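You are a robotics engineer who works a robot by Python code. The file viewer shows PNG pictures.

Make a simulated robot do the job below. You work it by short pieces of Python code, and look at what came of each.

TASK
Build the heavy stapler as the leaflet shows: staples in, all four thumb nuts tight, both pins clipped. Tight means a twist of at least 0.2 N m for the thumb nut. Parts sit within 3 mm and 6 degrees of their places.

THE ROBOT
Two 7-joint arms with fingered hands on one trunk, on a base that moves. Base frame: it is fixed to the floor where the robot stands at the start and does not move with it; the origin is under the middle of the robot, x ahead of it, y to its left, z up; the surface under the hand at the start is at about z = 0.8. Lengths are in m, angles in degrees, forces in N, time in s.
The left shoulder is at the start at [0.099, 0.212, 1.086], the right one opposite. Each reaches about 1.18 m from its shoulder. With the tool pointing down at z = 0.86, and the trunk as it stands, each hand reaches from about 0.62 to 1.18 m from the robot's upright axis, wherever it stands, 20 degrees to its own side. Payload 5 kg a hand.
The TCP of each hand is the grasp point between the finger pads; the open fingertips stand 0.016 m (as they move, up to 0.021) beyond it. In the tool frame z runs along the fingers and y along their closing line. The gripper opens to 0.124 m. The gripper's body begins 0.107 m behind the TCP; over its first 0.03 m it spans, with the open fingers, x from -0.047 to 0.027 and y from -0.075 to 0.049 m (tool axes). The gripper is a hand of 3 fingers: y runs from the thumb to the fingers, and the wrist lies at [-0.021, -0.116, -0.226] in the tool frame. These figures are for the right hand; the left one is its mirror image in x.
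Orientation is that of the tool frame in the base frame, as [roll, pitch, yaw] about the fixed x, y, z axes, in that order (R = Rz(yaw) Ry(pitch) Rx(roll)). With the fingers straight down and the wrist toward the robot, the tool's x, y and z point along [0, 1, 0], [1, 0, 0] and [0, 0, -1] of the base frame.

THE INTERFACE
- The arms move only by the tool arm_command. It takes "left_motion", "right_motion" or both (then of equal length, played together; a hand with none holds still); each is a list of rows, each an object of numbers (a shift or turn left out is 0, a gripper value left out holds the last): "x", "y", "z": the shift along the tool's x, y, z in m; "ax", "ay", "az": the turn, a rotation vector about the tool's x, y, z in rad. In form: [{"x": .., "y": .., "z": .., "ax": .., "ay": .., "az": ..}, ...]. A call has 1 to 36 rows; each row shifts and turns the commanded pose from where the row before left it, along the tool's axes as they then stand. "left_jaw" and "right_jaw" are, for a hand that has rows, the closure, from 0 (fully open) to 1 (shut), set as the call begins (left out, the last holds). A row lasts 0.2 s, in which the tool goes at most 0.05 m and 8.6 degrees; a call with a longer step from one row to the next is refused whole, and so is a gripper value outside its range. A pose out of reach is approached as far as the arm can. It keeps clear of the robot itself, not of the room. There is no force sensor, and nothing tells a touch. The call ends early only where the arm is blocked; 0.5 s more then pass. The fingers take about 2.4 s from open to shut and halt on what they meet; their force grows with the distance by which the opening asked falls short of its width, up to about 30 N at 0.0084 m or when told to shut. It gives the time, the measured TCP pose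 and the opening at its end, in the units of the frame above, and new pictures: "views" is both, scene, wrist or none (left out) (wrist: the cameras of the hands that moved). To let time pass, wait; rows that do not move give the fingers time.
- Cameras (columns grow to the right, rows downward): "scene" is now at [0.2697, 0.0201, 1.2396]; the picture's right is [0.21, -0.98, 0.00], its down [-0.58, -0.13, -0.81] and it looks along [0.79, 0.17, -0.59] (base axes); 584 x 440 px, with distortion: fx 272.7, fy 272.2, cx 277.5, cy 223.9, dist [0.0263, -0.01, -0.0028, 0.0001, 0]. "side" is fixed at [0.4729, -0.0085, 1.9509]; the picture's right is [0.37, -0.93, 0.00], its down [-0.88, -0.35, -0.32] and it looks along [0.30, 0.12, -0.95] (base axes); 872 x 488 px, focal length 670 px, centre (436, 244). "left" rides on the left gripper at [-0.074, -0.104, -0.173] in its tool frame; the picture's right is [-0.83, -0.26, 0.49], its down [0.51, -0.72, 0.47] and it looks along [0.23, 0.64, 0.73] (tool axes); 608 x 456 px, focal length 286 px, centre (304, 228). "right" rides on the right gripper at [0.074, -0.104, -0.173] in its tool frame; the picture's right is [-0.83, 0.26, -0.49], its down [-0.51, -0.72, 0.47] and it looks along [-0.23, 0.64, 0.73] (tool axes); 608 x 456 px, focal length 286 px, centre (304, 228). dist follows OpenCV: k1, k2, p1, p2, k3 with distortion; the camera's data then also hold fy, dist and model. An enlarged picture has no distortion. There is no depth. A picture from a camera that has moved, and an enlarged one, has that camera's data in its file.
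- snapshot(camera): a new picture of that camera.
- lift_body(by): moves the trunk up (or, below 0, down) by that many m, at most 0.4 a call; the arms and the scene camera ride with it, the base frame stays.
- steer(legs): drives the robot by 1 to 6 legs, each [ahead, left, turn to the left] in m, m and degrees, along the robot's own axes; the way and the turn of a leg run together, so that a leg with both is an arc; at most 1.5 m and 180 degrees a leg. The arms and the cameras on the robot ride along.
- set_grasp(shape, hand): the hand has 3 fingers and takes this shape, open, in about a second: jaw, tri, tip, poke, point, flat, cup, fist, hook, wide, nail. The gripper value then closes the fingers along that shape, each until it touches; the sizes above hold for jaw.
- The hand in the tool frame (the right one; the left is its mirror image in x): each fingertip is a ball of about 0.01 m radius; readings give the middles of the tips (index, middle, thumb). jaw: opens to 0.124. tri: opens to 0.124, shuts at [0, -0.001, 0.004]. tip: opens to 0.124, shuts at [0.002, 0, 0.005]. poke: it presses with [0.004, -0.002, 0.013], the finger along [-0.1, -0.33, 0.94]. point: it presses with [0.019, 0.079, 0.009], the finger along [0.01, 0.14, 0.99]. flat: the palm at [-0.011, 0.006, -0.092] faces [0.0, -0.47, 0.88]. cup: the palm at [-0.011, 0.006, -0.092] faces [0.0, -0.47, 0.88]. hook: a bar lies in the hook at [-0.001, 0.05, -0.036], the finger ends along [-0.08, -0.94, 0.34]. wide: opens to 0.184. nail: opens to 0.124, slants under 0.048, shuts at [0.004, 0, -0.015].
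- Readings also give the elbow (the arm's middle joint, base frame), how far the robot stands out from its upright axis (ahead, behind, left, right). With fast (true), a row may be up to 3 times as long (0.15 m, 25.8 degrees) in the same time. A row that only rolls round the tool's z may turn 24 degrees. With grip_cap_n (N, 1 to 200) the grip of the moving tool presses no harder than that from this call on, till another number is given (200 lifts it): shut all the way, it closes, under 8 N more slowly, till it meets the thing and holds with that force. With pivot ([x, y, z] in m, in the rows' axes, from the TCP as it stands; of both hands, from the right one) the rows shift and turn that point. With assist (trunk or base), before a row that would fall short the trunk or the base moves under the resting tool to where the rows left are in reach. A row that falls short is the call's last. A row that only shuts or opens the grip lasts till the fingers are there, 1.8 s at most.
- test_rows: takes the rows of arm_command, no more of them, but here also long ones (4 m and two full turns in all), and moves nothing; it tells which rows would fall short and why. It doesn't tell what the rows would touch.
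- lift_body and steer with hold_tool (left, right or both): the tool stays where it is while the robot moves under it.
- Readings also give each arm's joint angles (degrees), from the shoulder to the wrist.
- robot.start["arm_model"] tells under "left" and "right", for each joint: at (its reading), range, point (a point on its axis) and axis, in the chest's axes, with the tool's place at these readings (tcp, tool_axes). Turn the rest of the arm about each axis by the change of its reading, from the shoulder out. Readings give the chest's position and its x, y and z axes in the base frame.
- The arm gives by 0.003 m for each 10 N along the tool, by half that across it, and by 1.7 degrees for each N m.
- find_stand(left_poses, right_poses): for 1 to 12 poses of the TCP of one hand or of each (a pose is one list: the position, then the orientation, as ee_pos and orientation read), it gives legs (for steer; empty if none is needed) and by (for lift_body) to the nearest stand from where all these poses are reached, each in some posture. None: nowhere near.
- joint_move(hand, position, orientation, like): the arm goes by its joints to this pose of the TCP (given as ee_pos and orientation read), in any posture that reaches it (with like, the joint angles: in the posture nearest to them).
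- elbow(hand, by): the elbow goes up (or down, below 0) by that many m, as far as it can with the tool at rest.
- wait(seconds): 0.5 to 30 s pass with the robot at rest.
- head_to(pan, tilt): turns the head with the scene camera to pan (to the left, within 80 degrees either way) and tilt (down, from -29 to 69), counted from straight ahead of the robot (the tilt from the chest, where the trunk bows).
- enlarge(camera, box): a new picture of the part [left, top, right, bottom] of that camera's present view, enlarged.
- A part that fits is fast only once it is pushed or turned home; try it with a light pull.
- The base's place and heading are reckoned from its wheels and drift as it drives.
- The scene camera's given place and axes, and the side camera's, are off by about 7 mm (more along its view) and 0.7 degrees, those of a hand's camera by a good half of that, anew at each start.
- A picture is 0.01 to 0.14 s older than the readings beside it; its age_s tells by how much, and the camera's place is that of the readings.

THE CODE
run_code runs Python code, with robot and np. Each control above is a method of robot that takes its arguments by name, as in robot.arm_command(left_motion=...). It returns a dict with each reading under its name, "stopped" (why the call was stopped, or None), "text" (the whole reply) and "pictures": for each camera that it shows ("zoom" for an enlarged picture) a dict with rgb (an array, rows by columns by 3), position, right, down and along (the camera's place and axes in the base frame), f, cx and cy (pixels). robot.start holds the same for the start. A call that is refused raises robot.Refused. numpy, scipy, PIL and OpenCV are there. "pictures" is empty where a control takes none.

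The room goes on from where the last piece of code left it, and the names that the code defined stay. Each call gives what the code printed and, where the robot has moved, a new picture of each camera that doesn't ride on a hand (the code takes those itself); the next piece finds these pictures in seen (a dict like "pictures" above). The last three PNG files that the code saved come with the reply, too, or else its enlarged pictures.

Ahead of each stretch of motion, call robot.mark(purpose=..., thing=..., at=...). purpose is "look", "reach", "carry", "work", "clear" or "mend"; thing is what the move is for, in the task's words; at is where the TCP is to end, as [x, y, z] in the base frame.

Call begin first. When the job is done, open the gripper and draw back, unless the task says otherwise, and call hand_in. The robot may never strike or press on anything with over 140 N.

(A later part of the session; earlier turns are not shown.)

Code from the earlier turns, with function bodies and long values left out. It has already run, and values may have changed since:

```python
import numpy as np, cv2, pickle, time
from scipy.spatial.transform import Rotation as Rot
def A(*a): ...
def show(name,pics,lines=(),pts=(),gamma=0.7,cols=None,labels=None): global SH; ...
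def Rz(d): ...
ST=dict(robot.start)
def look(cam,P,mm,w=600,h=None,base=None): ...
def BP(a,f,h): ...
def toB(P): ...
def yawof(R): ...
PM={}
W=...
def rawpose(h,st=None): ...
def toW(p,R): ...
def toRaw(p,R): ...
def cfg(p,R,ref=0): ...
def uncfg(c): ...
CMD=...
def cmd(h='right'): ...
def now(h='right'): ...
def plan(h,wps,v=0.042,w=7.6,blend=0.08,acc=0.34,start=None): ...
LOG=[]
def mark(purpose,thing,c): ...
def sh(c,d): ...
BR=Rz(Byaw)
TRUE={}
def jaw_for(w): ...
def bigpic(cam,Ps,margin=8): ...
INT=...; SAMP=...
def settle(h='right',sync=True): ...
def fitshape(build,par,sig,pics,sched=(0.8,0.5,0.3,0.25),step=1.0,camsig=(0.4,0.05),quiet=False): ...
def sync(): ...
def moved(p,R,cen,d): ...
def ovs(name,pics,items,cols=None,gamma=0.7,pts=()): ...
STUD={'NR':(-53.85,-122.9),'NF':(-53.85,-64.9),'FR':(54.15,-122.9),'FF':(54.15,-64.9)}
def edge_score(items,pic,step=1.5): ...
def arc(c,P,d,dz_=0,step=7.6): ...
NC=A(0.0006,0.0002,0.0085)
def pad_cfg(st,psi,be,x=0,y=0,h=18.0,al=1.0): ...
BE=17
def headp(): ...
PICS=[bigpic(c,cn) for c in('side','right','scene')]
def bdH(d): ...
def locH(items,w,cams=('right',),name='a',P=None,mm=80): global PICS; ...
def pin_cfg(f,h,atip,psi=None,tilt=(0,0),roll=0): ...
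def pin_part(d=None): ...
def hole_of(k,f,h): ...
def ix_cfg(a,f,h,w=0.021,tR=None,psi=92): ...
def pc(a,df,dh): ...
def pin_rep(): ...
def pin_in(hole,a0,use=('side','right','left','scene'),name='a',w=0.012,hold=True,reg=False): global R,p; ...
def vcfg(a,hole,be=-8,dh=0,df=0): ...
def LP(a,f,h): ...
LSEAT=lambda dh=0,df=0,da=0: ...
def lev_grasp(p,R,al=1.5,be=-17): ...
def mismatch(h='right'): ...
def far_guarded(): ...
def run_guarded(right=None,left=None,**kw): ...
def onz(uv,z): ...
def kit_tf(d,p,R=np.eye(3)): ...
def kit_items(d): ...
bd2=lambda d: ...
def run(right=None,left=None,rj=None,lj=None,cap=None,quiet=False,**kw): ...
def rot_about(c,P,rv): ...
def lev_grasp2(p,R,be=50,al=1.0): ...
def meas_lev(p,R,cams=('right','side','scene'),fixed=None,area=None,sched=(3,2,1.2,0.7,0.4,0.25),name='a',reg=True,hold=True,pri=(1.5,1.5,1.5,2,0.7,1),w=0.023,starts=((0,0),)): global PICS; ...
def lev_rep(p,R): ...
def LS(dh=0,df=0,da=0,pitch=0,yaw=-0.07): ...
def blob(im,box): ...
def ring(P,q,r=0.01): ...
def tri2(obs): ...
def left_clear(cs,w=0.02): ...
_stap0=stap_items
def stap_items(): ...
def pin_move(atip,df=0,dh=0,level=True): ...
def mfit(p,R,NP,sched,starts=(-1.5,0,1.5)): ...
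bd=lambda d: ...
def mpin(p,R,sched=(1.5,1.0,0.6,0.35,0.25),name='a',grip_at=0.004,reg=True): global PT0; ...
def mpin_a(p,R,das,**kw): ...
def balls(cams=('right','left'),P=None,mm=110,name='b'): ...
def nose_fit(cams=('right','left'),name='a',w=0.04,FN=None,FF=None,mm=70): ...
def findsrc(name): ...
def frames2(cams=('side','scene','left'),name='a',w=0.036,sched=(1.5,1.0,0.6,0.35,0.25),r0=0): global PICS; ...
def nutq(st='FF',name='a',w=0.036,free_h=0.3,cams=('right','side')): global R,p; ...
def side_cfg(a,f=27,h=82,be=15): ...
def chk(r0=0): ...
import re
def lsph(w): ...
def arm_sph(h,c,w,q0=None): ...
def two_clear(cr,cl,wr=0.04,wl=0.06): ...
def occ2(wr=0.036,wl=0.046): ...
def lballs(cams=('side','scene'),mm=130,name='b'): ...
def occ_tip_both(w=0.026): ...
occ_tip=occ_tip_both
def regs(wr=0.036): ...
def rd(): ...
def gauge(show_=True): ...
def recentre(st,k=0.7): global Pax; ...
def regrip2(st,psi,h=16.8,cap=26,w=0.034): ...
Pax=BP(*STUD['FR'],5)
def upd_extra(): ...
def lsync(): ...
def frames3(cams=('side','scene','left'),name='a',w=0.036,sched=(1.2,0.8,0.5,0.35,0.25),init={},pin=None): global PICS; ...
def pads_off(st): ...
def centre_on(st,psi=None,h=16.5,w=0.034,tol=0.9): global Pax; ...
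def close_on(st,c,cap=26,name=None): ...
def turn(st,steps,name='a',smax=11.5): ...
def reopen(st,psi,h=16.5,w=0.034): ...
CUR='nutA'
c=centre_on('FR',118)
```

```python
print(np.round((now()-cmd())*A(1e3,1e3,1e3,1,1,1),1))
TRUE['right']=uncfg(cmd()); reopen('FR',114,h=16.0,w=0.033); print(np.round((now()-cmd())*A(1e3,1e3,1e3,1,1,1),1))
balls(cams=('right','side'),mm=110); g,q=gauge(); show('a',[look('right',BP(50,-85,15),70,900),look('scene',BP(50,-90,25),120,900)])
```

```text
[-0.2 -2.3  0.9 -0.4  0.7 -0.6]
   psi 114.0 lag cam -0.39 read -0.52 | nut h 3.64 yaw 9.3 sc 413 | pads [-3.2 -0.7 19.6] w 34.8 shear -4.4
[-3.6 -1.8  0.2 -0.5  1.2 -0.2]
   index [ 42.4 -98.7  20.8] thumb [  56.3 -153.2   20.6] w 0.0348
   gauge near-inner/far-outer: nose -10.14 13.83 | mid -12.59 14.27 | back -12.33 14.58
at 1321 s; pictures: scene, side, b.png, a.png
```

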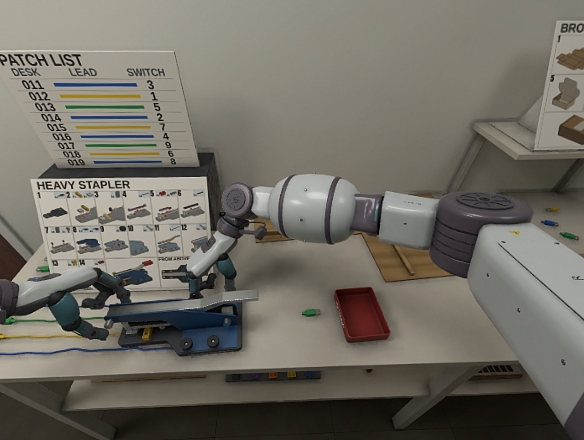

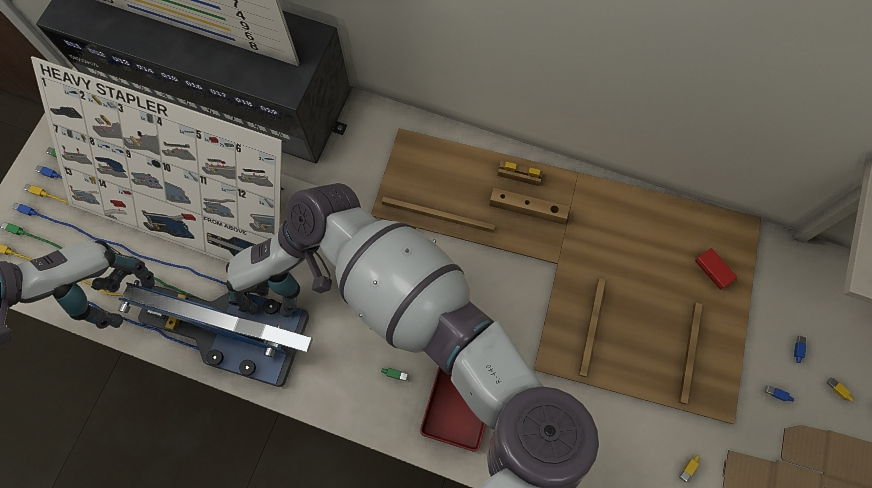

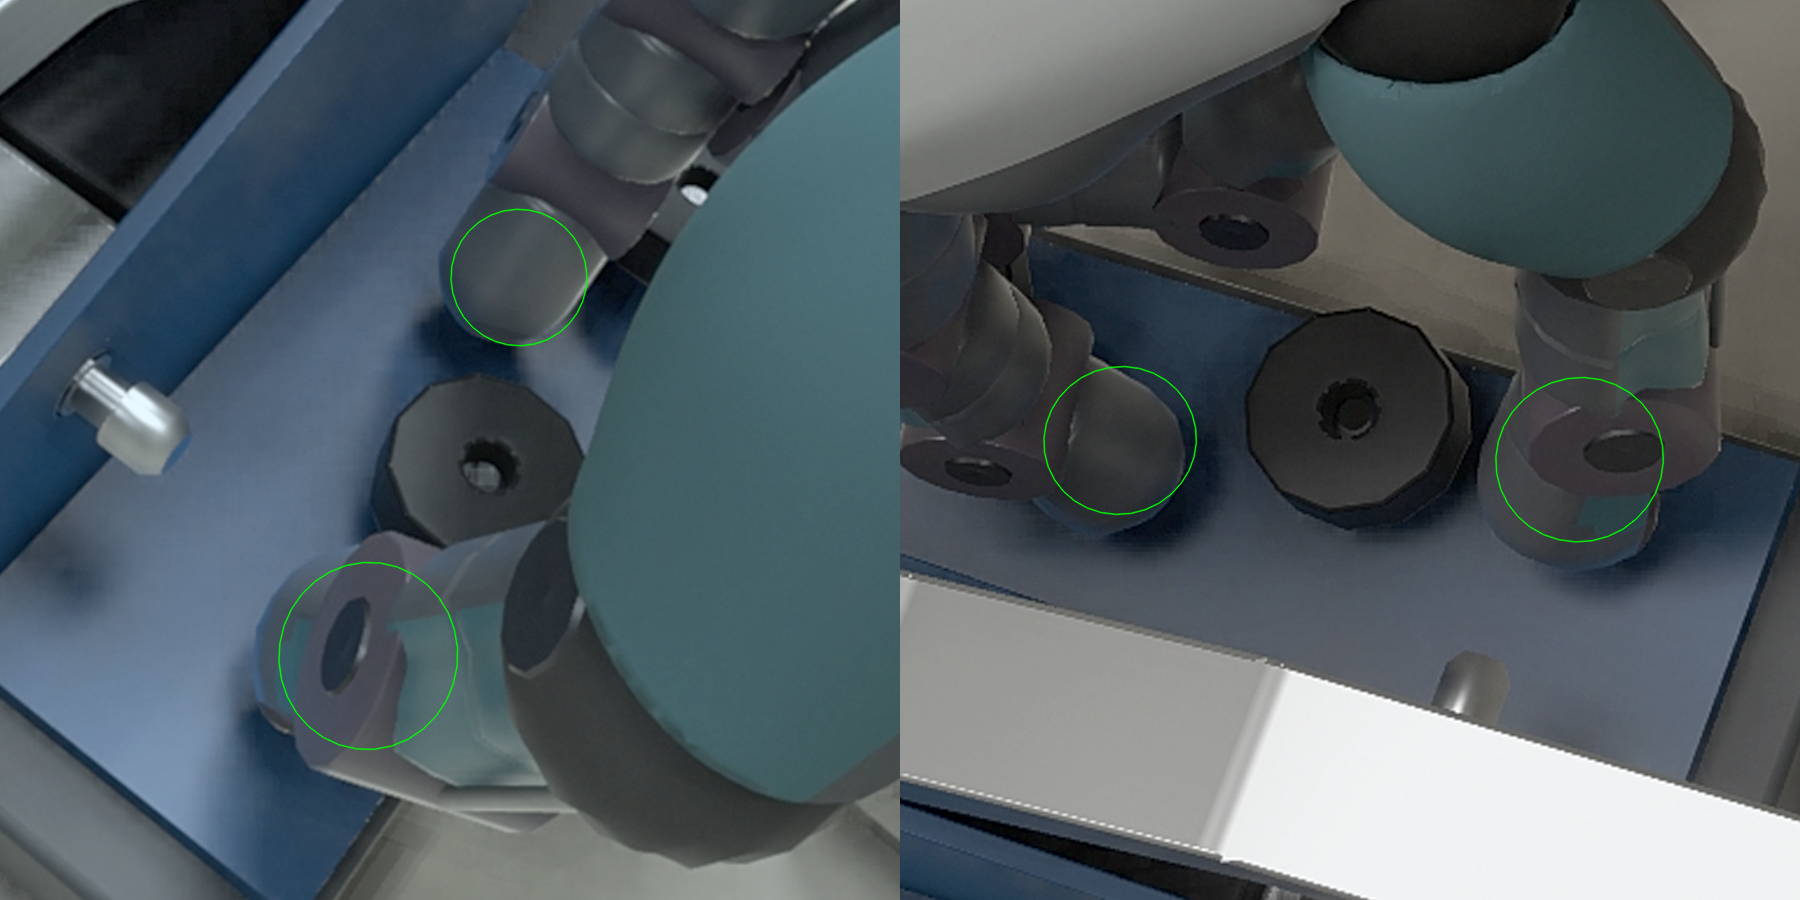

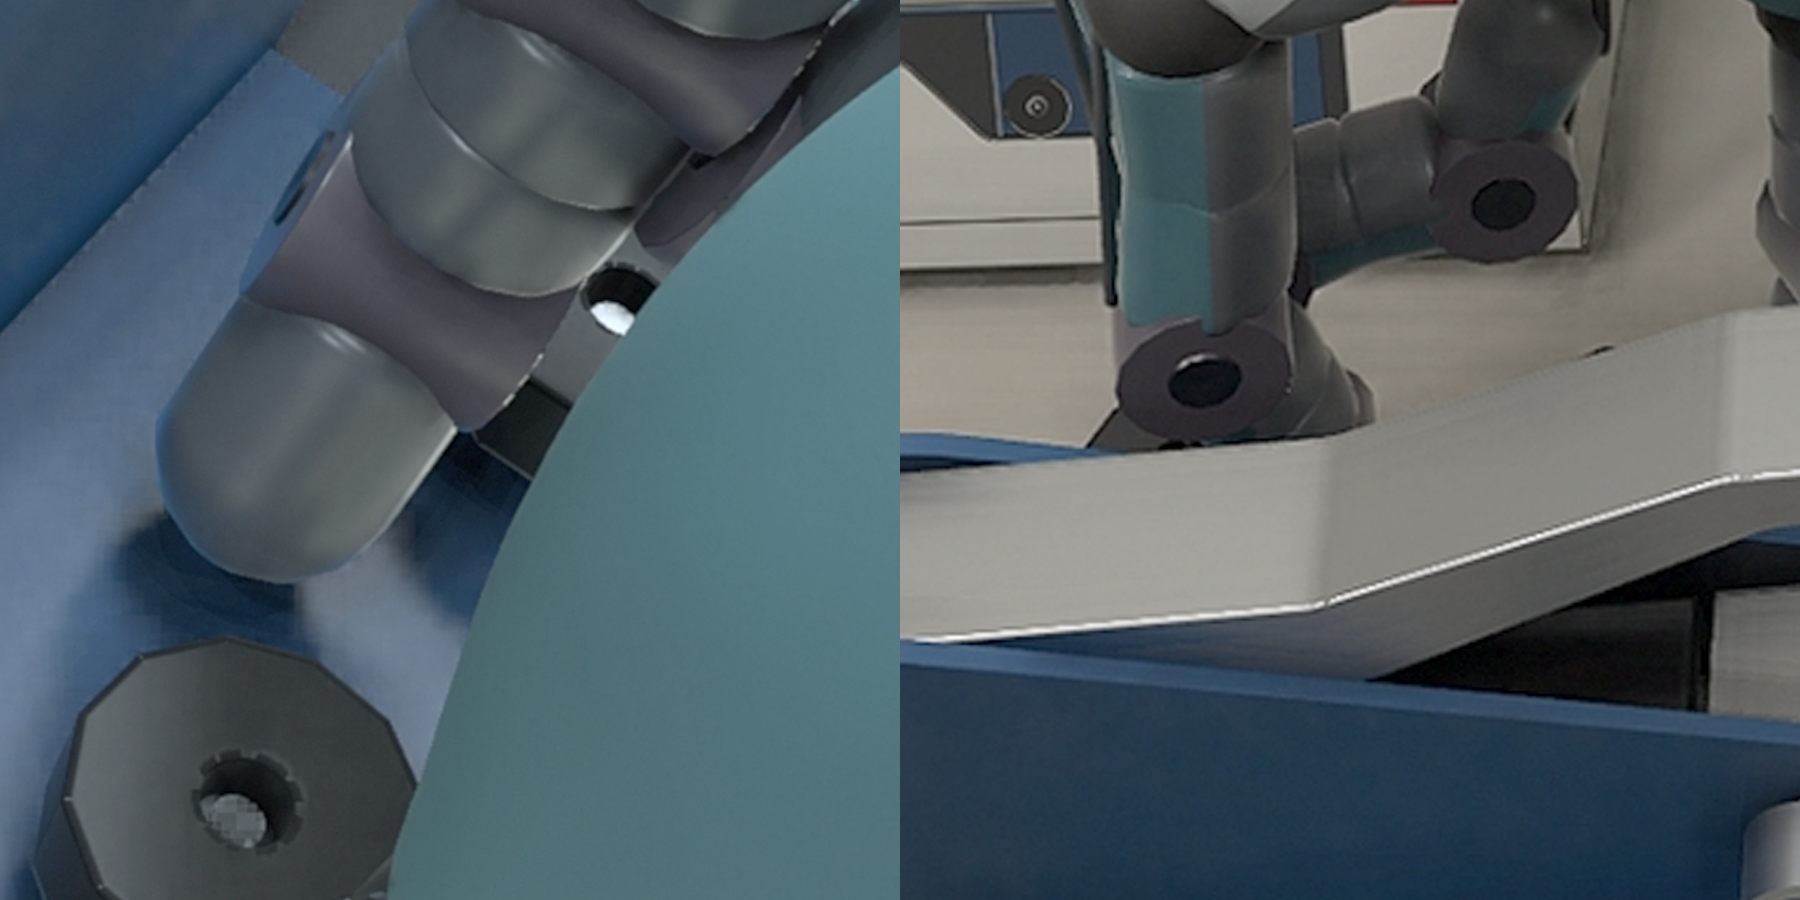

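```python
c=sh(cmd(),BR@A(0.002,0,0.0062)); run(right=[c]*3,rj=jaw_for(0.028),cap=6); nutq('FR',name='a',w=0.029); balls(cams=('right','side'),mm=110); print(ST['right_fingertips'])
```

```text
right at [0.6215 0.3458 0.8345] [113.8   2.6  16.5] err mm/deg [-3.9 -1.9 -6.9 -0.2  1.6 -0.5] w 0.0273 q [ 98  17 -93  82 118 -67 -55] elb [ 0.54 -0.12  1.13] t 1321.8
   psi 114.0 lag cam -0.13 read -0.22 | nut h 3.46 yaw 8.8 sc 390 | pads [ 0.6 -1.4 18.7] w 27.3 shear -0.4
   index [  47.  -106.4   20.3] thumb [  61.  -147.8   19.5] w 0.0273
[[0.0021, 0.0201, 0.0045], [-0.0118, -0.0041, -0.0666], [0.0025, -0.0236, 0.003]]
at 1322 s; pictures: scene, side, a.png, b.png
```

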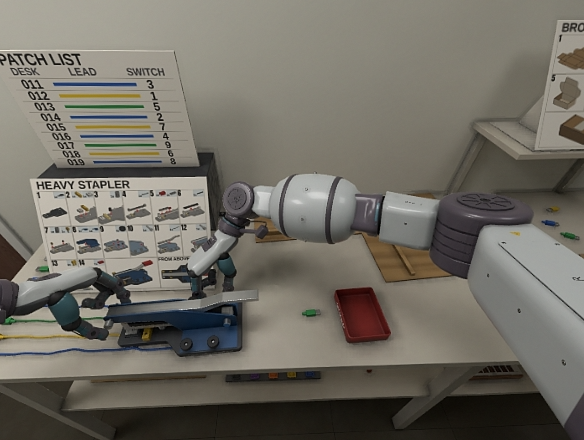

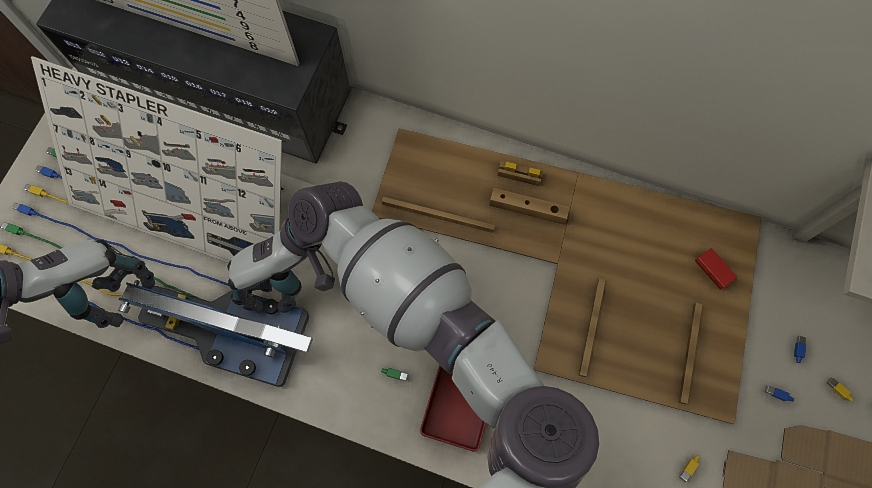

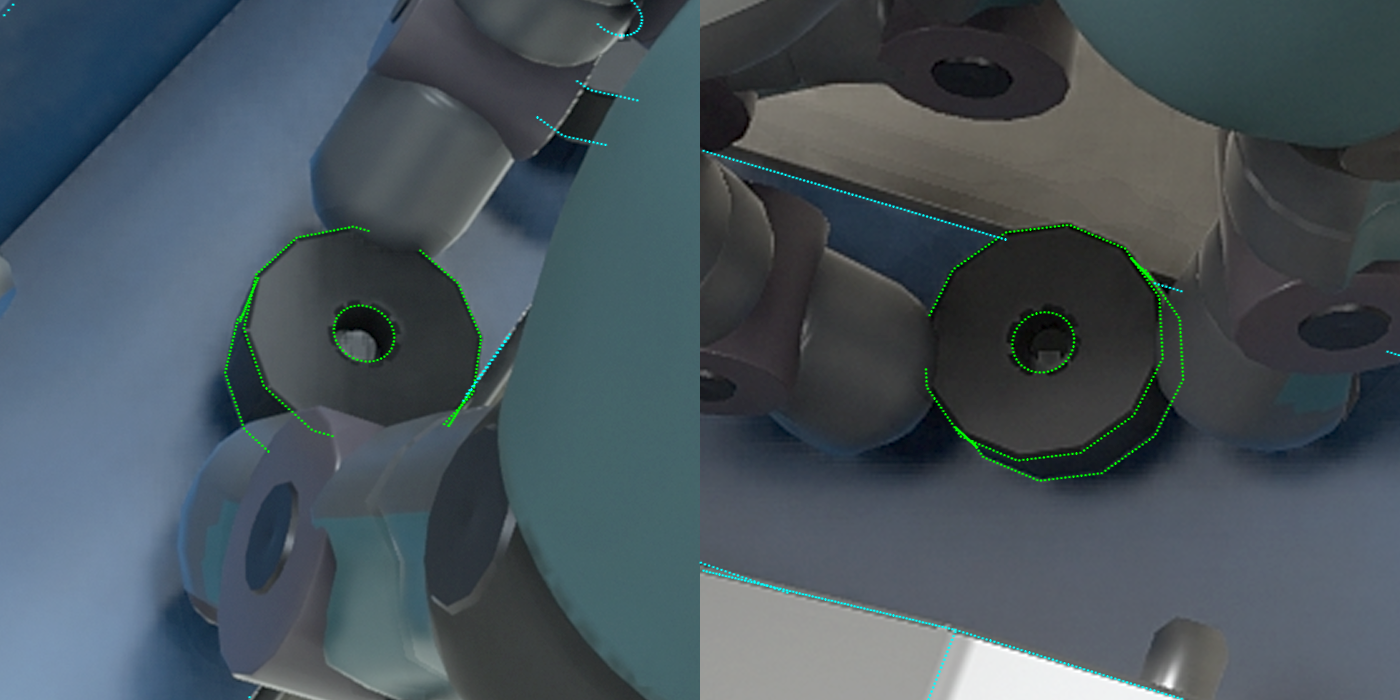

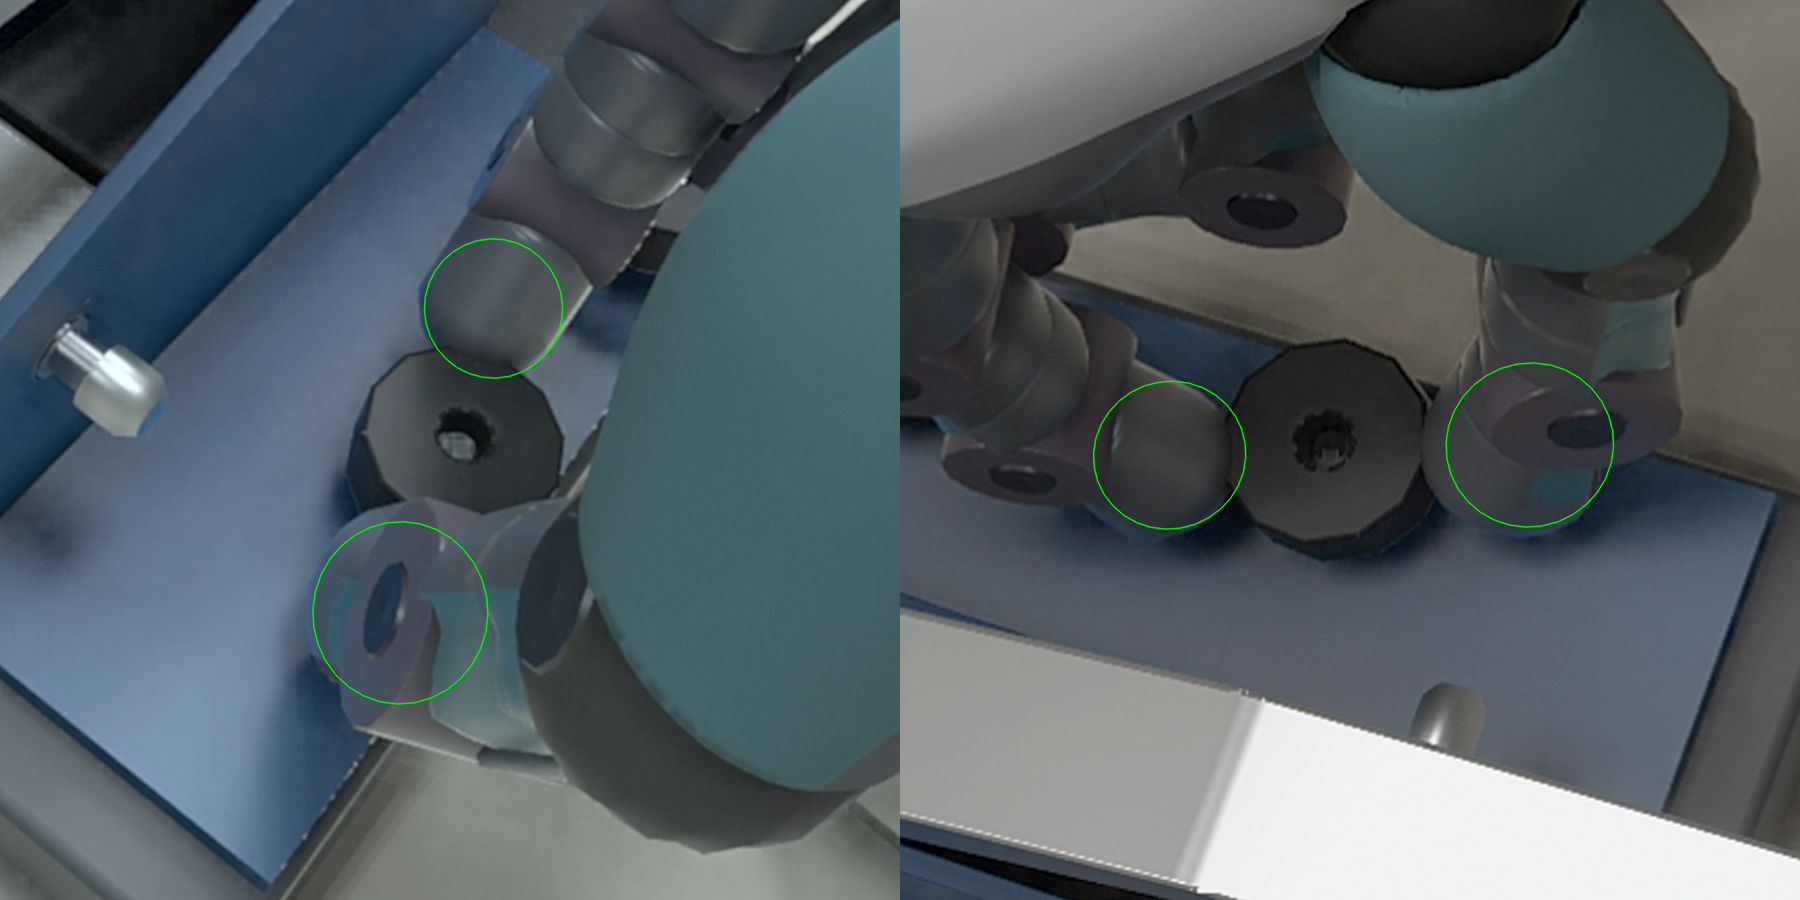

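```python
settle(sync=False); p_,R_=rawpose('right'); pi_,Ri_=INT['right']
print('reading-INT',np.round((p_-pi_)*1e3,1),np.round(np.degrees(Rot.from_matrix(Ri_.T@R_).as_rotvec()),2))
print('now',np.round(now(),4),'cmd',np.round(cmd(),4)); print(LOG[-1][:1500])
for t in LOG[-12:]:
    m=re.search(r'right_ee_pos: (.*)\nright_orientation: (.*)\nright_gripper_width: (.*)',t); print(m.groups())
```

```text
true right [0.6242 0.3461 0.8375] [113.87   1.89  17.17] true-cmd [-1.21 -1.66 -3.97 -0.13  0.89  0.17]
reading-INT [ 1.8 -2.2  2.6] [-0.01 -0.23  0.2 ]
now [  0.6215   0.3458   0.8345 113.7783   2.5585  16.5459] cmd [  0.6254   0.3478   0.8414 114.       1.      17.    ]
t: 1321.8
left_ee_pos: [0.5342, 0.5384, 0.901]
left_orientation: [178.8, 22.2, 75.6]
left_gripper_width: 0.052
left_shape: tip
left_fingertips: [[-0.0001, 0.0354, 0.0049], [0.0129, -0.0037, -0.0576], [0.0004, -0.0378, 0.004]]
left_joint angles: [14.6, 34.1, 22.8, 128.5, 65.7, -85.5, 6.0]
left_elbow: [0.0595, 0.6868, 0.8769]
right_ee_pos: [0.6168, 0.3464, 0.8382]
right_orientation: [177.1, -16.6, -155.3]
right_gripper_width: 0.0273
right_shape: tip
right_fingertips: [[0.0021, 0.0201, 0.0045], [-0.0118, -0.0041, -0.0666], [0.0025, -0.0236, 0.003]]
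right_joint angles: [97.8, 16.7, -93.2, 81.6, 117.6, -66.9, -54.6]
right_elbow: [0.5417, -0.1171, 1.1325]
right joints allow a turn about the tool's z of: [210.0, -120.0]
trunk travel left (down, up): [-0.459, 0.104]
robot x, y, heading: [0.0334, 0.1953, 0.2]
stands out: [0.784, 0.26, 0.593, 0.395]
chest position: [0.0782, 0.1962, 1.2756]
chest axes: [[0.9088, 0.0003, -0.4172], [-0.0003, 1.0, 0.0002], [0.4172, -0.0001, 0.9088]]
head pan, tilt: [0.1, 42.0]
('[0.6118, 0.3421, 0.8387]', '[178.7, -17.3, 160.3]', '0.0359')
('[0.6034, 0.3445, 0.8423]', '[178.4, -17.6, 160.3]', '0.013')
('[0.6043, 0.3403, 0.8426]', '[178.5, -17.1, -176.0]', '0.0082')
('[0.6036, 0.3399, 0.8417]', '[178.6, -17.1, -152.4]', '0.0071')
('[0.6115, 0.3452, 0.839]', '[179.1, -16.7, -152.0]', '0.0404')
('[0.6114, 0.3455, 0.8392]', '[179.1, -16.7, -152.0]', '0.0373')
('[0.6115, 0.3455, 0.8392]', '[179.1, -16.7, -152.0]', '0.0387')
('[0.6193, 0.3478, 0.838]', '[178.2, -16.7, -151.8]', '0.0379')
('[0.6197, 0.347, 0.839]', '[178.2, -16.4, -151.7]', '0.023')
('[0.6186, 0.3449, 0.8398]', '[178.0, -16.5, -174.7]', '0.0116')
('[0.6151, 0.3464, 0.8391]', '[177.5, -16.9, -155.7]', '0.0348')
('[0.6168, 0.3464, 0.8382]', '[177.1, -16.6, -155.3]', '0.0273')
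at 1322 s; pictures: none, as the robot has not moved
```

```python
TRUE['right']=(TRUE['right'][0]-A(0,0,0.0015),TRUE['right'][1]); sync(); Pax=BP(*STUD['FR'],5)
c=pad_cfg('FR',115,BE,0,1.0,h=17.6); run(right=[c]*3,rj=jaw_for(0.031),cap=6); nutq('FR',name='a',w=0.031); balls(cams=('right','side'),mm=110); settle(sync=False)
p_,R_=rawpose('right'); pi_,Ri_=INT['right']; print('reading-INT',np.round((p_-pi_)*1e3,1))
```

```text
right at [0.6208 0.3484 0.8366] [114.5   1.7  16.3] err mm/deg [-2.1 -0.1  0.3 -0.5  0.7 -0.7] w 0.0322 q [ 98  16 -94  82 117 -67 -54] elb [ 0.54 -0.11  1.13] t 1322.9
   psi 115.0 lag cam -0.27 read -0.46 | nut h 3.71 yaw 9.9 sc 414 | pads [-0.1  1.3 19. ] w 32.2 shear -0.4
   index [  45.4 -101.7   21.5] thumb [  60.9 -146.2   20.4] w 0.0322
   true right [0.6232 0.3489 0.8377] [114.73   1.08  16.86] true-cmd [ 0.22  0.34  1.37 -0.27  0.08 -0.14]
reading-INT [ 2.3 -2.   4.2]
at 1323 s; pictures: scene, side, a.png, b.png
```

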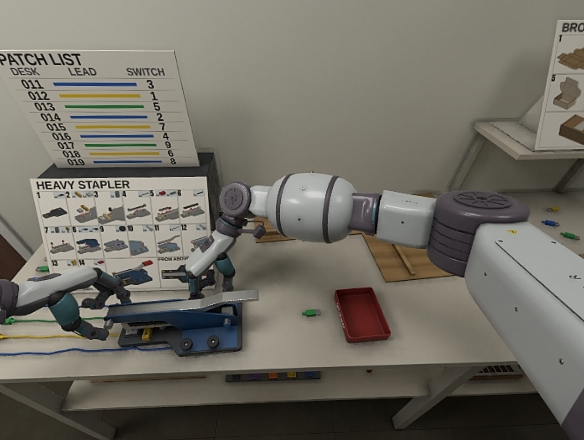

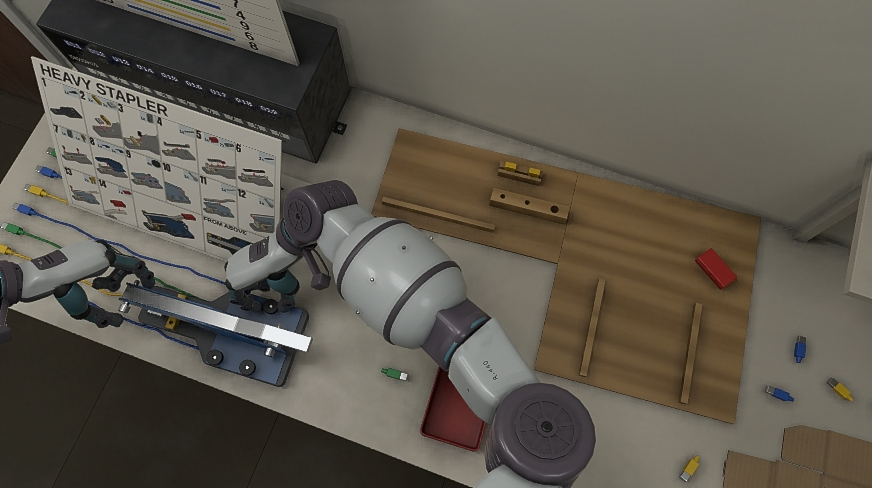

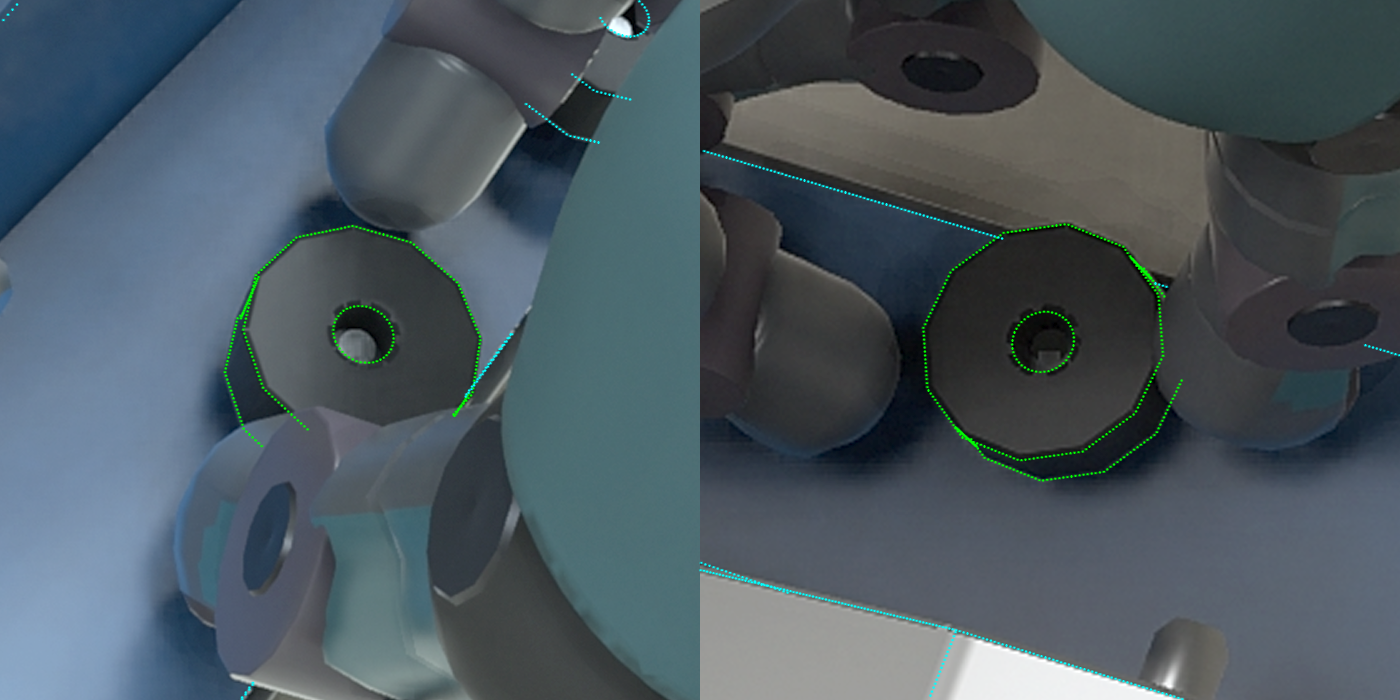

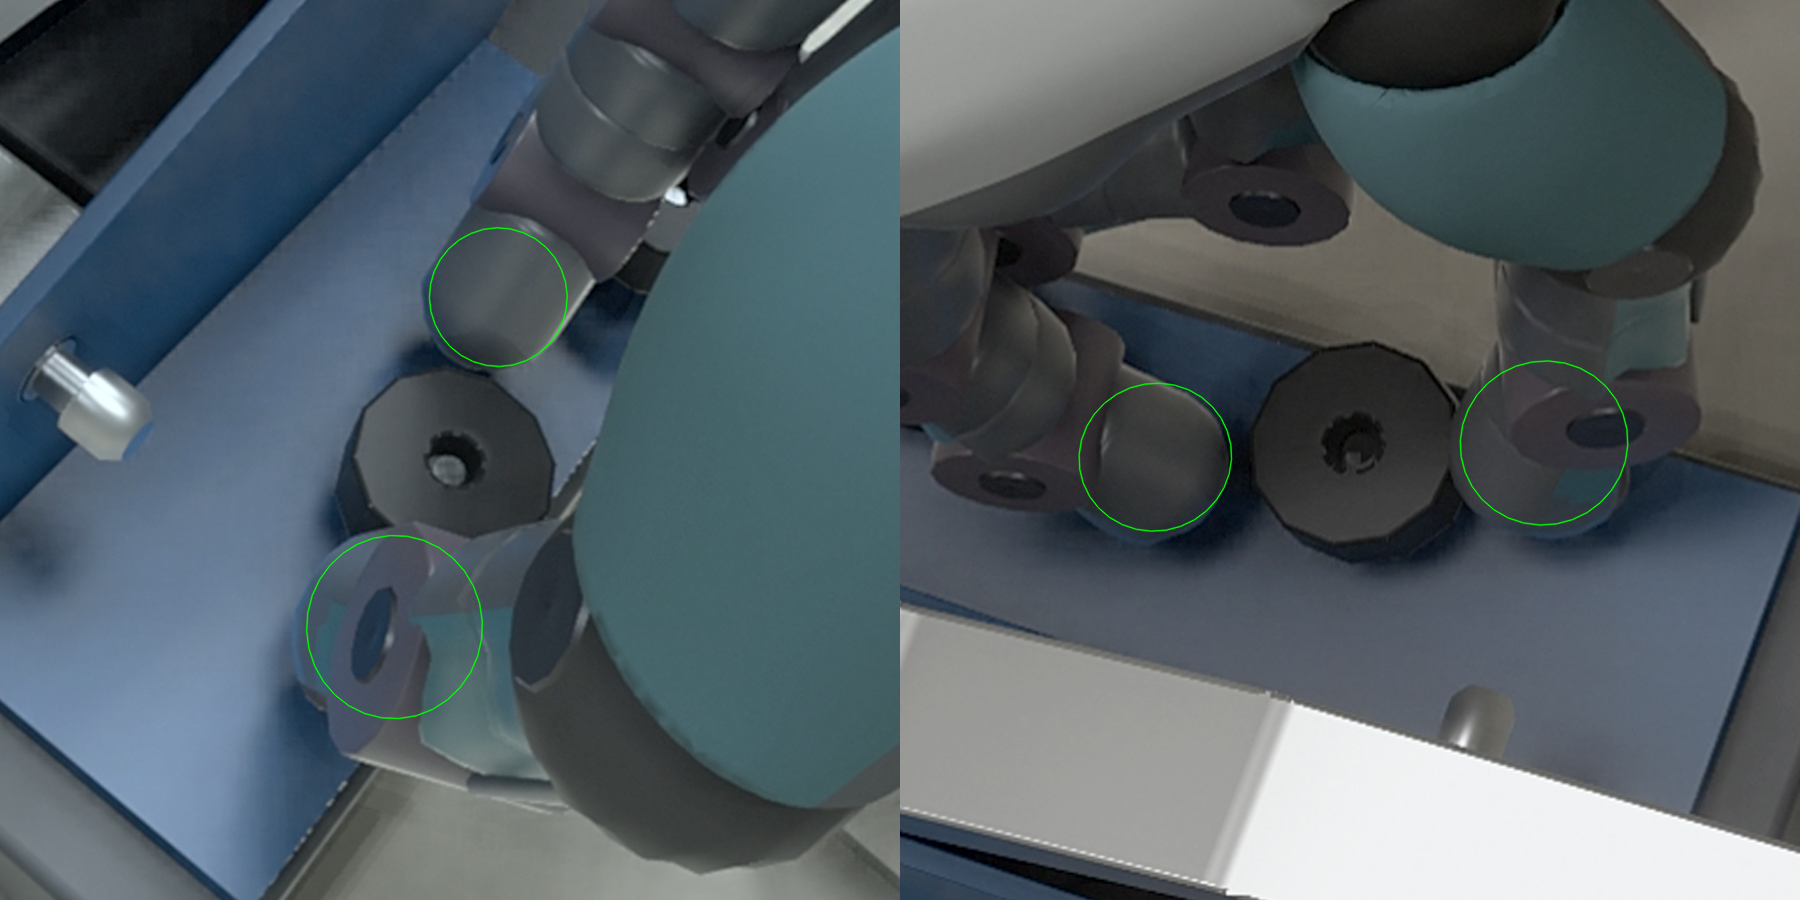

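```python
for (pi_,Ri_),(pc,Rc) in SAMP[-26:]:
    c=cfg(*toW(pc,Rc),90); print(np.round(toB(c[:3]),0),round(c[3]),'true-INT',np.round((pc-pi_)*1e3,1),np.round(np.degrees(Rot.from_matrix(Ri_.T@Rc).as_rotvec()),1))
show('a',[look('right',BP(48,-90,15),50,900),look('side',BP(48,-90,15),70,900)])
```

```text
[ 364. -463.   42.] 5 true-INT [ 3.  -2.9 -1.1] [0.2 0.4 0.4]
[-29.  83.  89.] 94 true-INT [4.2 0.7 1.5] [-0.4  0.5  0.1]
[ -8.  68. 118.] -14 true-INT [ 2.6 -0.4  3.1] [0.4 0.3 0.4]
[-5. 66. 85.] -14 true-INT [ 3.  -1.3  2.7] [0.3 0.5 0.1]
[ 60. -71. 111.] 62 true-INT [ 4.5 -1.9  1.6] [-0.3  0.4 -0. ]
[ 53. -70.  26.] 62 true-INT [ 4.6 -1.   1.8] [ 0.  -0.1  0.3]
[ 52. -68.  25.] 108 true-INT [ 3.7 -0.9  1.8] [-0.2  0.1  0.4]
[ -8.  67. 116.] -14 true-INT [ 2.9 -0.3  2.3] [ 0.2 -0.   0.5]
[  63. -128.   95.] 70 true-INT [ 4.  -0.6  1.4] [-0.6  0.1 -0. ]
[  51. -128.   27.] 70 true-INT [ 4.5 -0.   2.8] [-0.1  0.   0. ]
[  53. -124.   25.] 118 true-INT [6.5 1.7 2.8] [-0.2 -0.1  0.3]
[  53. -124.   25.] 118 true-INT [6.3 1.8 2.7] [-0.1  0.   0.4]
[ 49. -72.  26.] 62 true-INT [3.4 0.3 3.4] [0.  0.2 0.1]
[ 54. -68.  26.] 90 true-INT [4.  0.8 3.2] [-0.1 -0.3  0.2]
[ 54. -70.  26.] 90 true-INT [4.9 0.1 3.1] [-0.4 -0.3  0.1]
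[ 52. -68.  24.] 112 true-INT [ 3.4 -0.7  2.6] [-0.2 -0.4  0.1]
[ 54. -67.  25.] 112 true-INT [ 4.1 -0.4  2.8] [-0.2 -0.4  0.1]
[ 54. -68.  25.] 112 true-INT [ 4.5 -0.3  3.2] [-0.2 -0.4  0.1]
[ 54. -68.  25.] 112 true-INT [ 4.8 -0.1  3.5] [-0.2 -0.4  0.1]
[  50. -129.   25.] 70 true-INT [ 3.7 -1.   3. ] [-0.   0.1 -0.1]
[  52. -126.   25.] 118 true-INT [ 4.5 -1.   3.5] [-0.1  0.1 -0.2]
[  51. -125.   25.] 118 true-INT [ 4.4 -1.   4.3] [-0.1  0.1 -0.2]
[  52. -125.   28.] 118 true-INT [ 4.4 -0.2  6.4] [1.  0.2 0.3]
[  58. -123.   28.] 118 true-INT [ 5.7 -0.3  9.5] [1.5 0.3 0.4]
[  57. -124.   24.] 95 true-INT [ 5.7 -0.4  9.5] [ 1.5 -0.3  0.4]
[  58. -124.   25.] 114 true-INT [ 4.4 -1.9  4. ] [0.7 0.4 0.3]
at 1323 s; pictures: a.png
```

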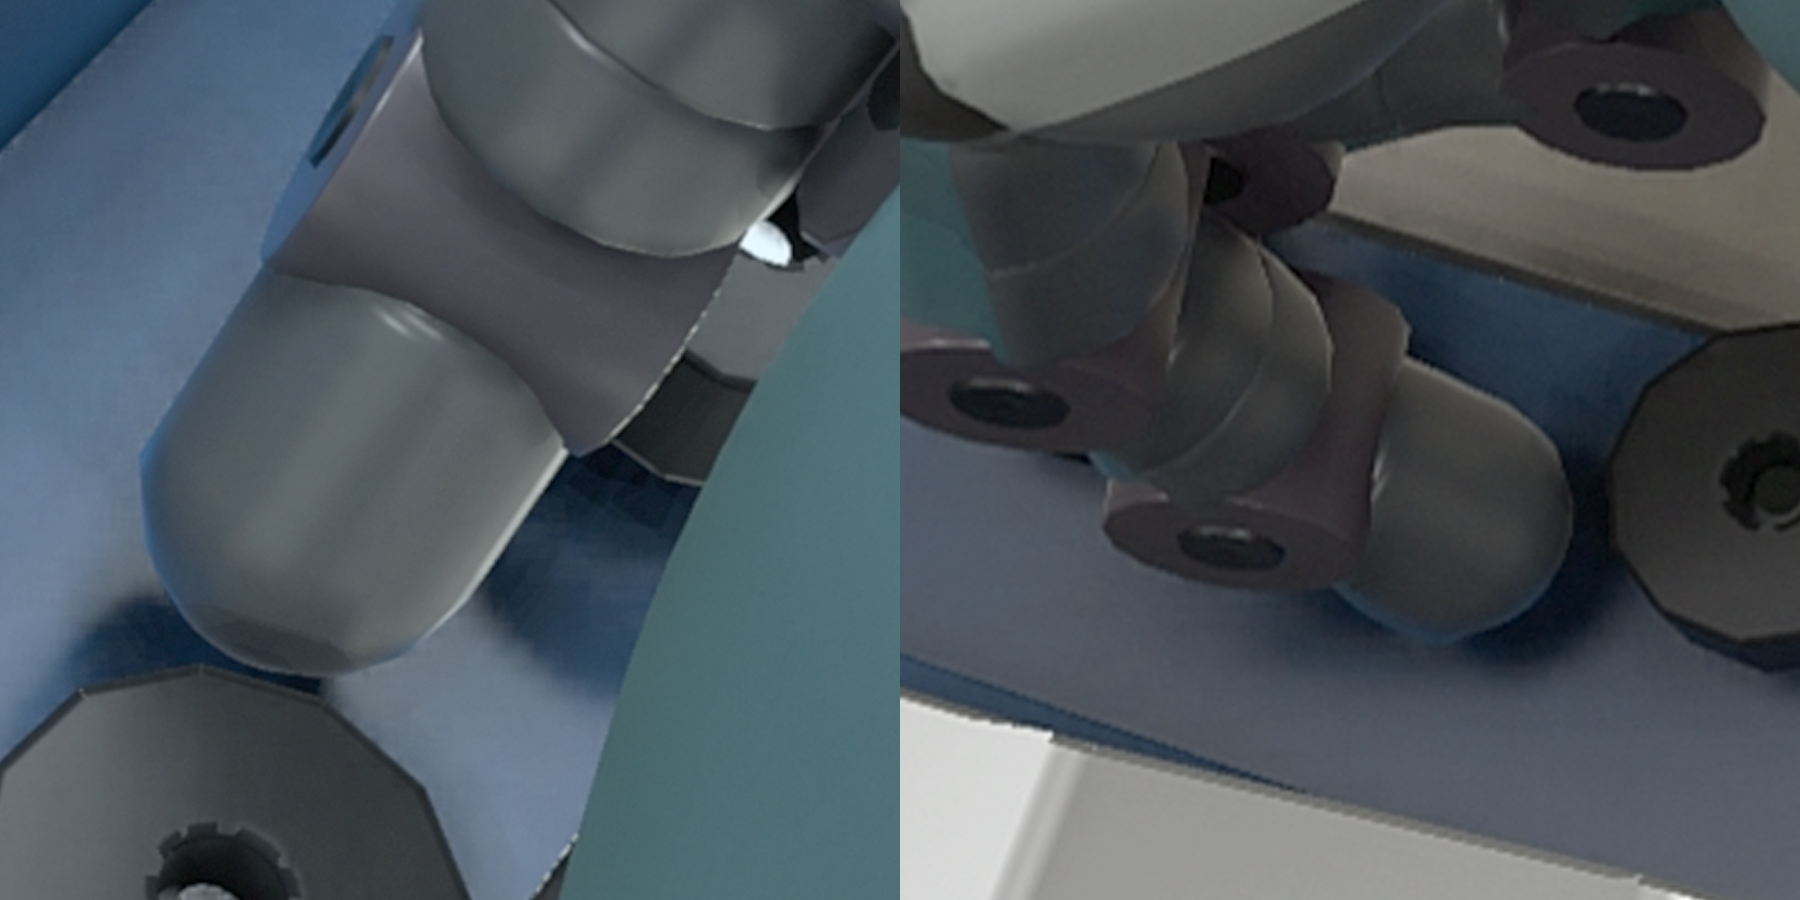

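```python
OFFR=[A(4.4,-0.8,2.0)*1e-3,Rot.from_rotvec(np.radians([-0.1,0,0.1])).as_matrix()]
def unl(): CMD['right']=(INT['right'][0]+OFFR[0],INT['right'][1]@OFFR[1])
def xy_sync(k=0.7):
    d=(toRaw(*TRUE['right'])[0]-CMD['right'][0])*k; d[2]=0; OFFR[0]=OFFR[0]+d; unl()
unl(); print(np.round(toB(uncfg(cmd())[0]+uncfg(cmd())[1]@NC),1),cmd()[3:])
Pax=BP(*STUD['FR'],5); c=pad_cfg('FR',115,BE,0,0.3,h=17.8)
run(right=[c]*4,rj=1.0,cap=10,quiet=True); nutq('FR',name='b',w=0.024); settle(sync=False)
e=pads_off('FR')
if np.abs(e[:2]).max()<2.5: turn('FR',(-21,-21)); g,q=gauge()
```

```text
[  53.9 -121.2   15.6] [114.9709   1.7755  16.5935]
   psi 115.0 lag cam 0.29 read -0.02 | nut h 3.64 yaw 9.3 sc 347 | pads [-0.2 -0.1 19.9] w 24.6 shear 3.2
   true right [0.6232 0.3476 0.8386] [115.29   0.61  17.13] true-cmd [-0.1  -0.33  2.06  0.29 -0.39  0.13]
   psi 94.0 lag cam 0.23 read 0.23 | nut h 3.56 yaw 20.5 sc 318 | pads [-0.4  1.  18.9] w 20.2 shear 3.3
        hand -21 nut -18.9
   psi 73.0 lag cam 0.25 read 0.26 | nut h 3.39 yaw 2.2 sc 247 | pads [-0.6  0.4 18.7] w 20.2 shear 3.5
        hand -21 nut -18.3
   gauge near-inner/far-outer: nose -10.14 13.73 | mid -12.60 14.21 | back -12.34 14.58
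at 1326 s; pictures: scene, side, b.png, a.png
```

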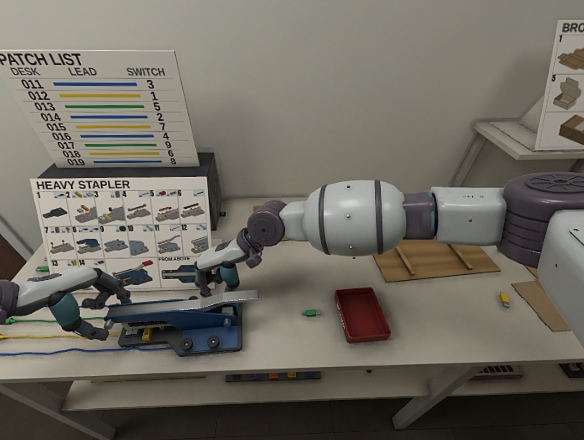

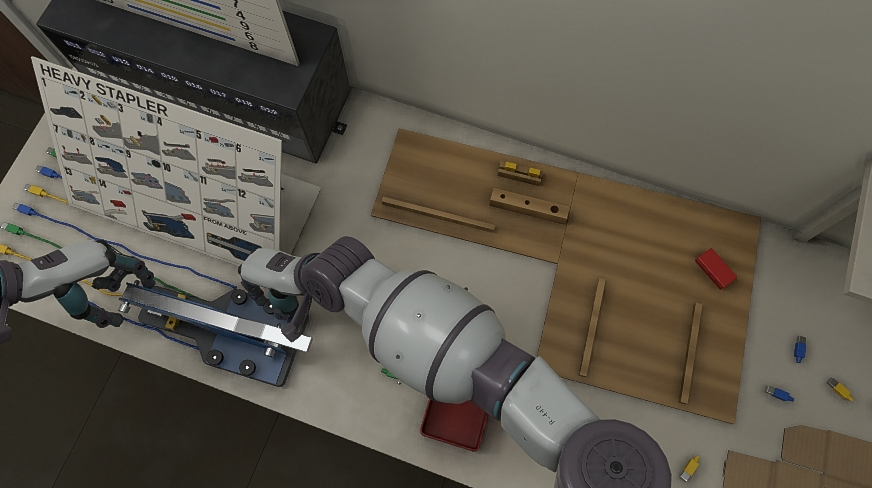

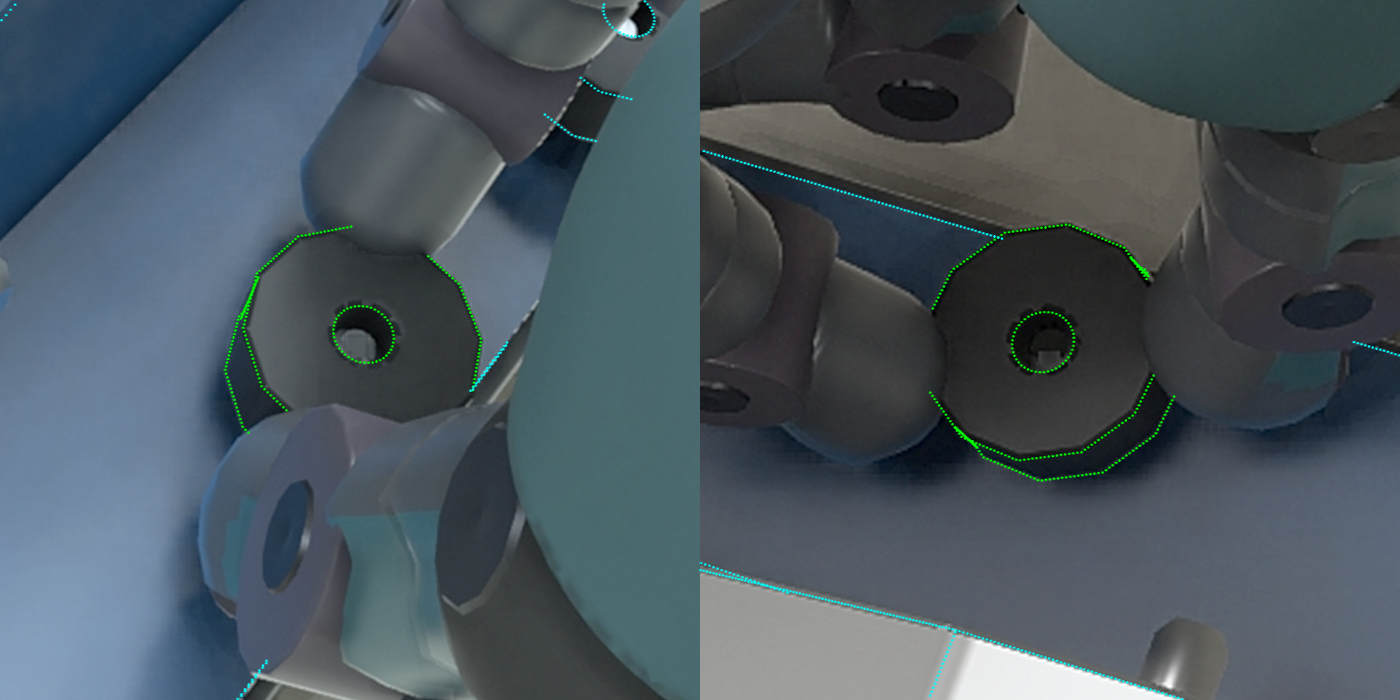

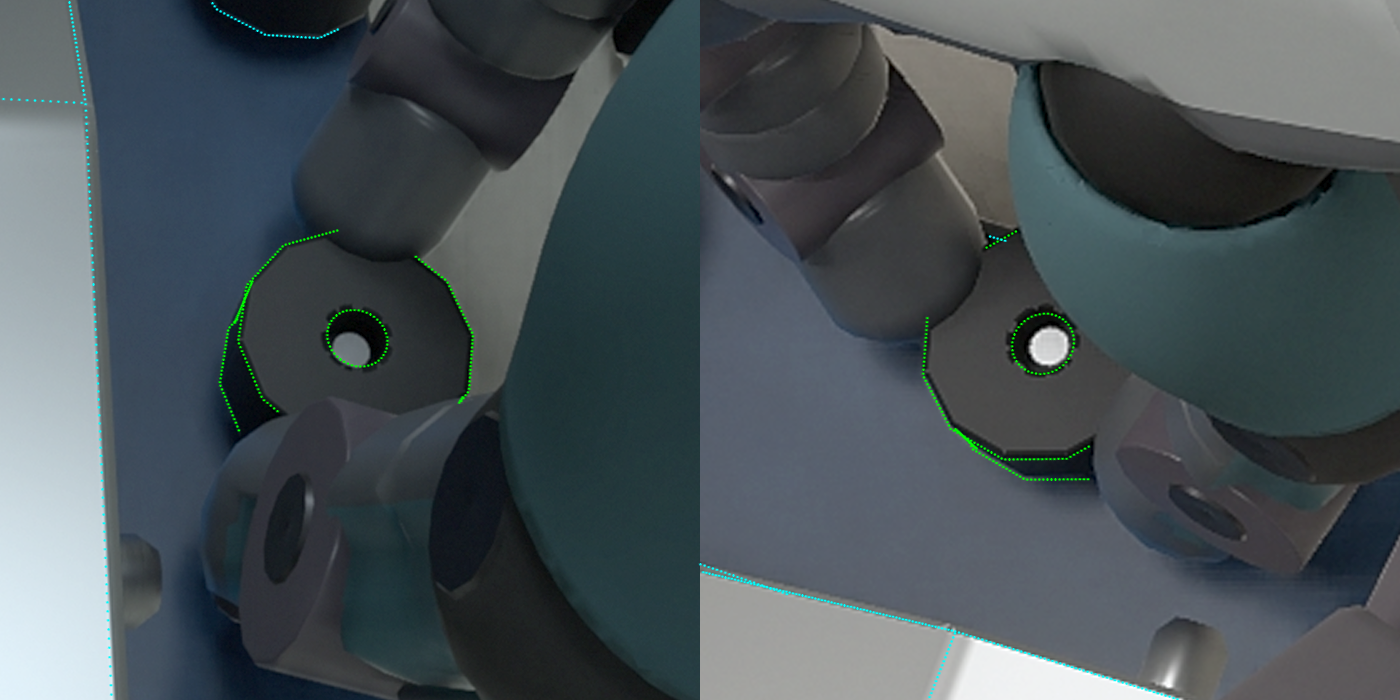

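```python
def regrip3(st,psi,cap,h=16.8,w=0.031):
    global Pax
    Pax=BP(*STUD[st],5); c=cmd(); g=pad_cfg(st,psi,BE,0,0,h=h+1.8); a=arc(c,Pax,psi-c[3]); n=len(a); e=g[:3]-a[-1][:3]
    a=[sh(x,e*min(1,(k+1)/3)+A(0,0,0.0015*np.sin(np.pi*min(1,(k+1)/n))**0.5 if k<n-1 else 0)) for k,x in enumerate(a)]
    run(right=[c]*2+a,rj=jaw_for(w),quiet=True); nutq(st,name=None,w=w); e=pads_off(st); assert np.abs(e[:2]).max()<4,'off centre'
    xy_sync(0.8); c=pad_cfg(st,psi,BE,0,0,h=h); run(right=[cmd(),c,c,c],rj=1.0,cap=cap,quiet=True); nutq(st,name='b',w=0.024); e=pads_off(st)
    assert np.abs(e[:2]).max()<3.0 and ST['right_gripper_width']>0.0135,'bad grip'
regrip3('FR',118,12); turn('FR',(-23,-23),smax=9); g,q=gauge()
```

```text
psi 118.0 lag cam 0.39 read 0.07 | nut h 3.55 yaw 0.5 sc 446 | pads [-0.2  0.1 21. ] w 34.3 shear 2.2
   psi 118.0 lag cam 0.21 read -0.10 | nut h 3.36 yaw 0.3 sc 346 | pads [-0.1  0.4 19.2] w 22.1 shear 3.4
   psi 95.0 lag cam 0.10 read 0.17 | nut h 3.55 yaw 12.4 sc 354 | pads [-0.3  0.8 18.3] w 22.1 shear 3.9
        hand -23 nut -17.9
   psi 72.0 lag cam 0.29 read 0.40 | nut h 3.56 yaw 23.1 sc 214 | pads [-0.9  0.8 18.9] w 22.2 shear 3.9
        hand -23 nut -19.3
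   gauge near-inner/far-outer: nose -10.16 13.77 | mid -12.60 14.24 | back -12.34 14.61
at 1335 s; pictures: scene, side, b.png, a.png
```

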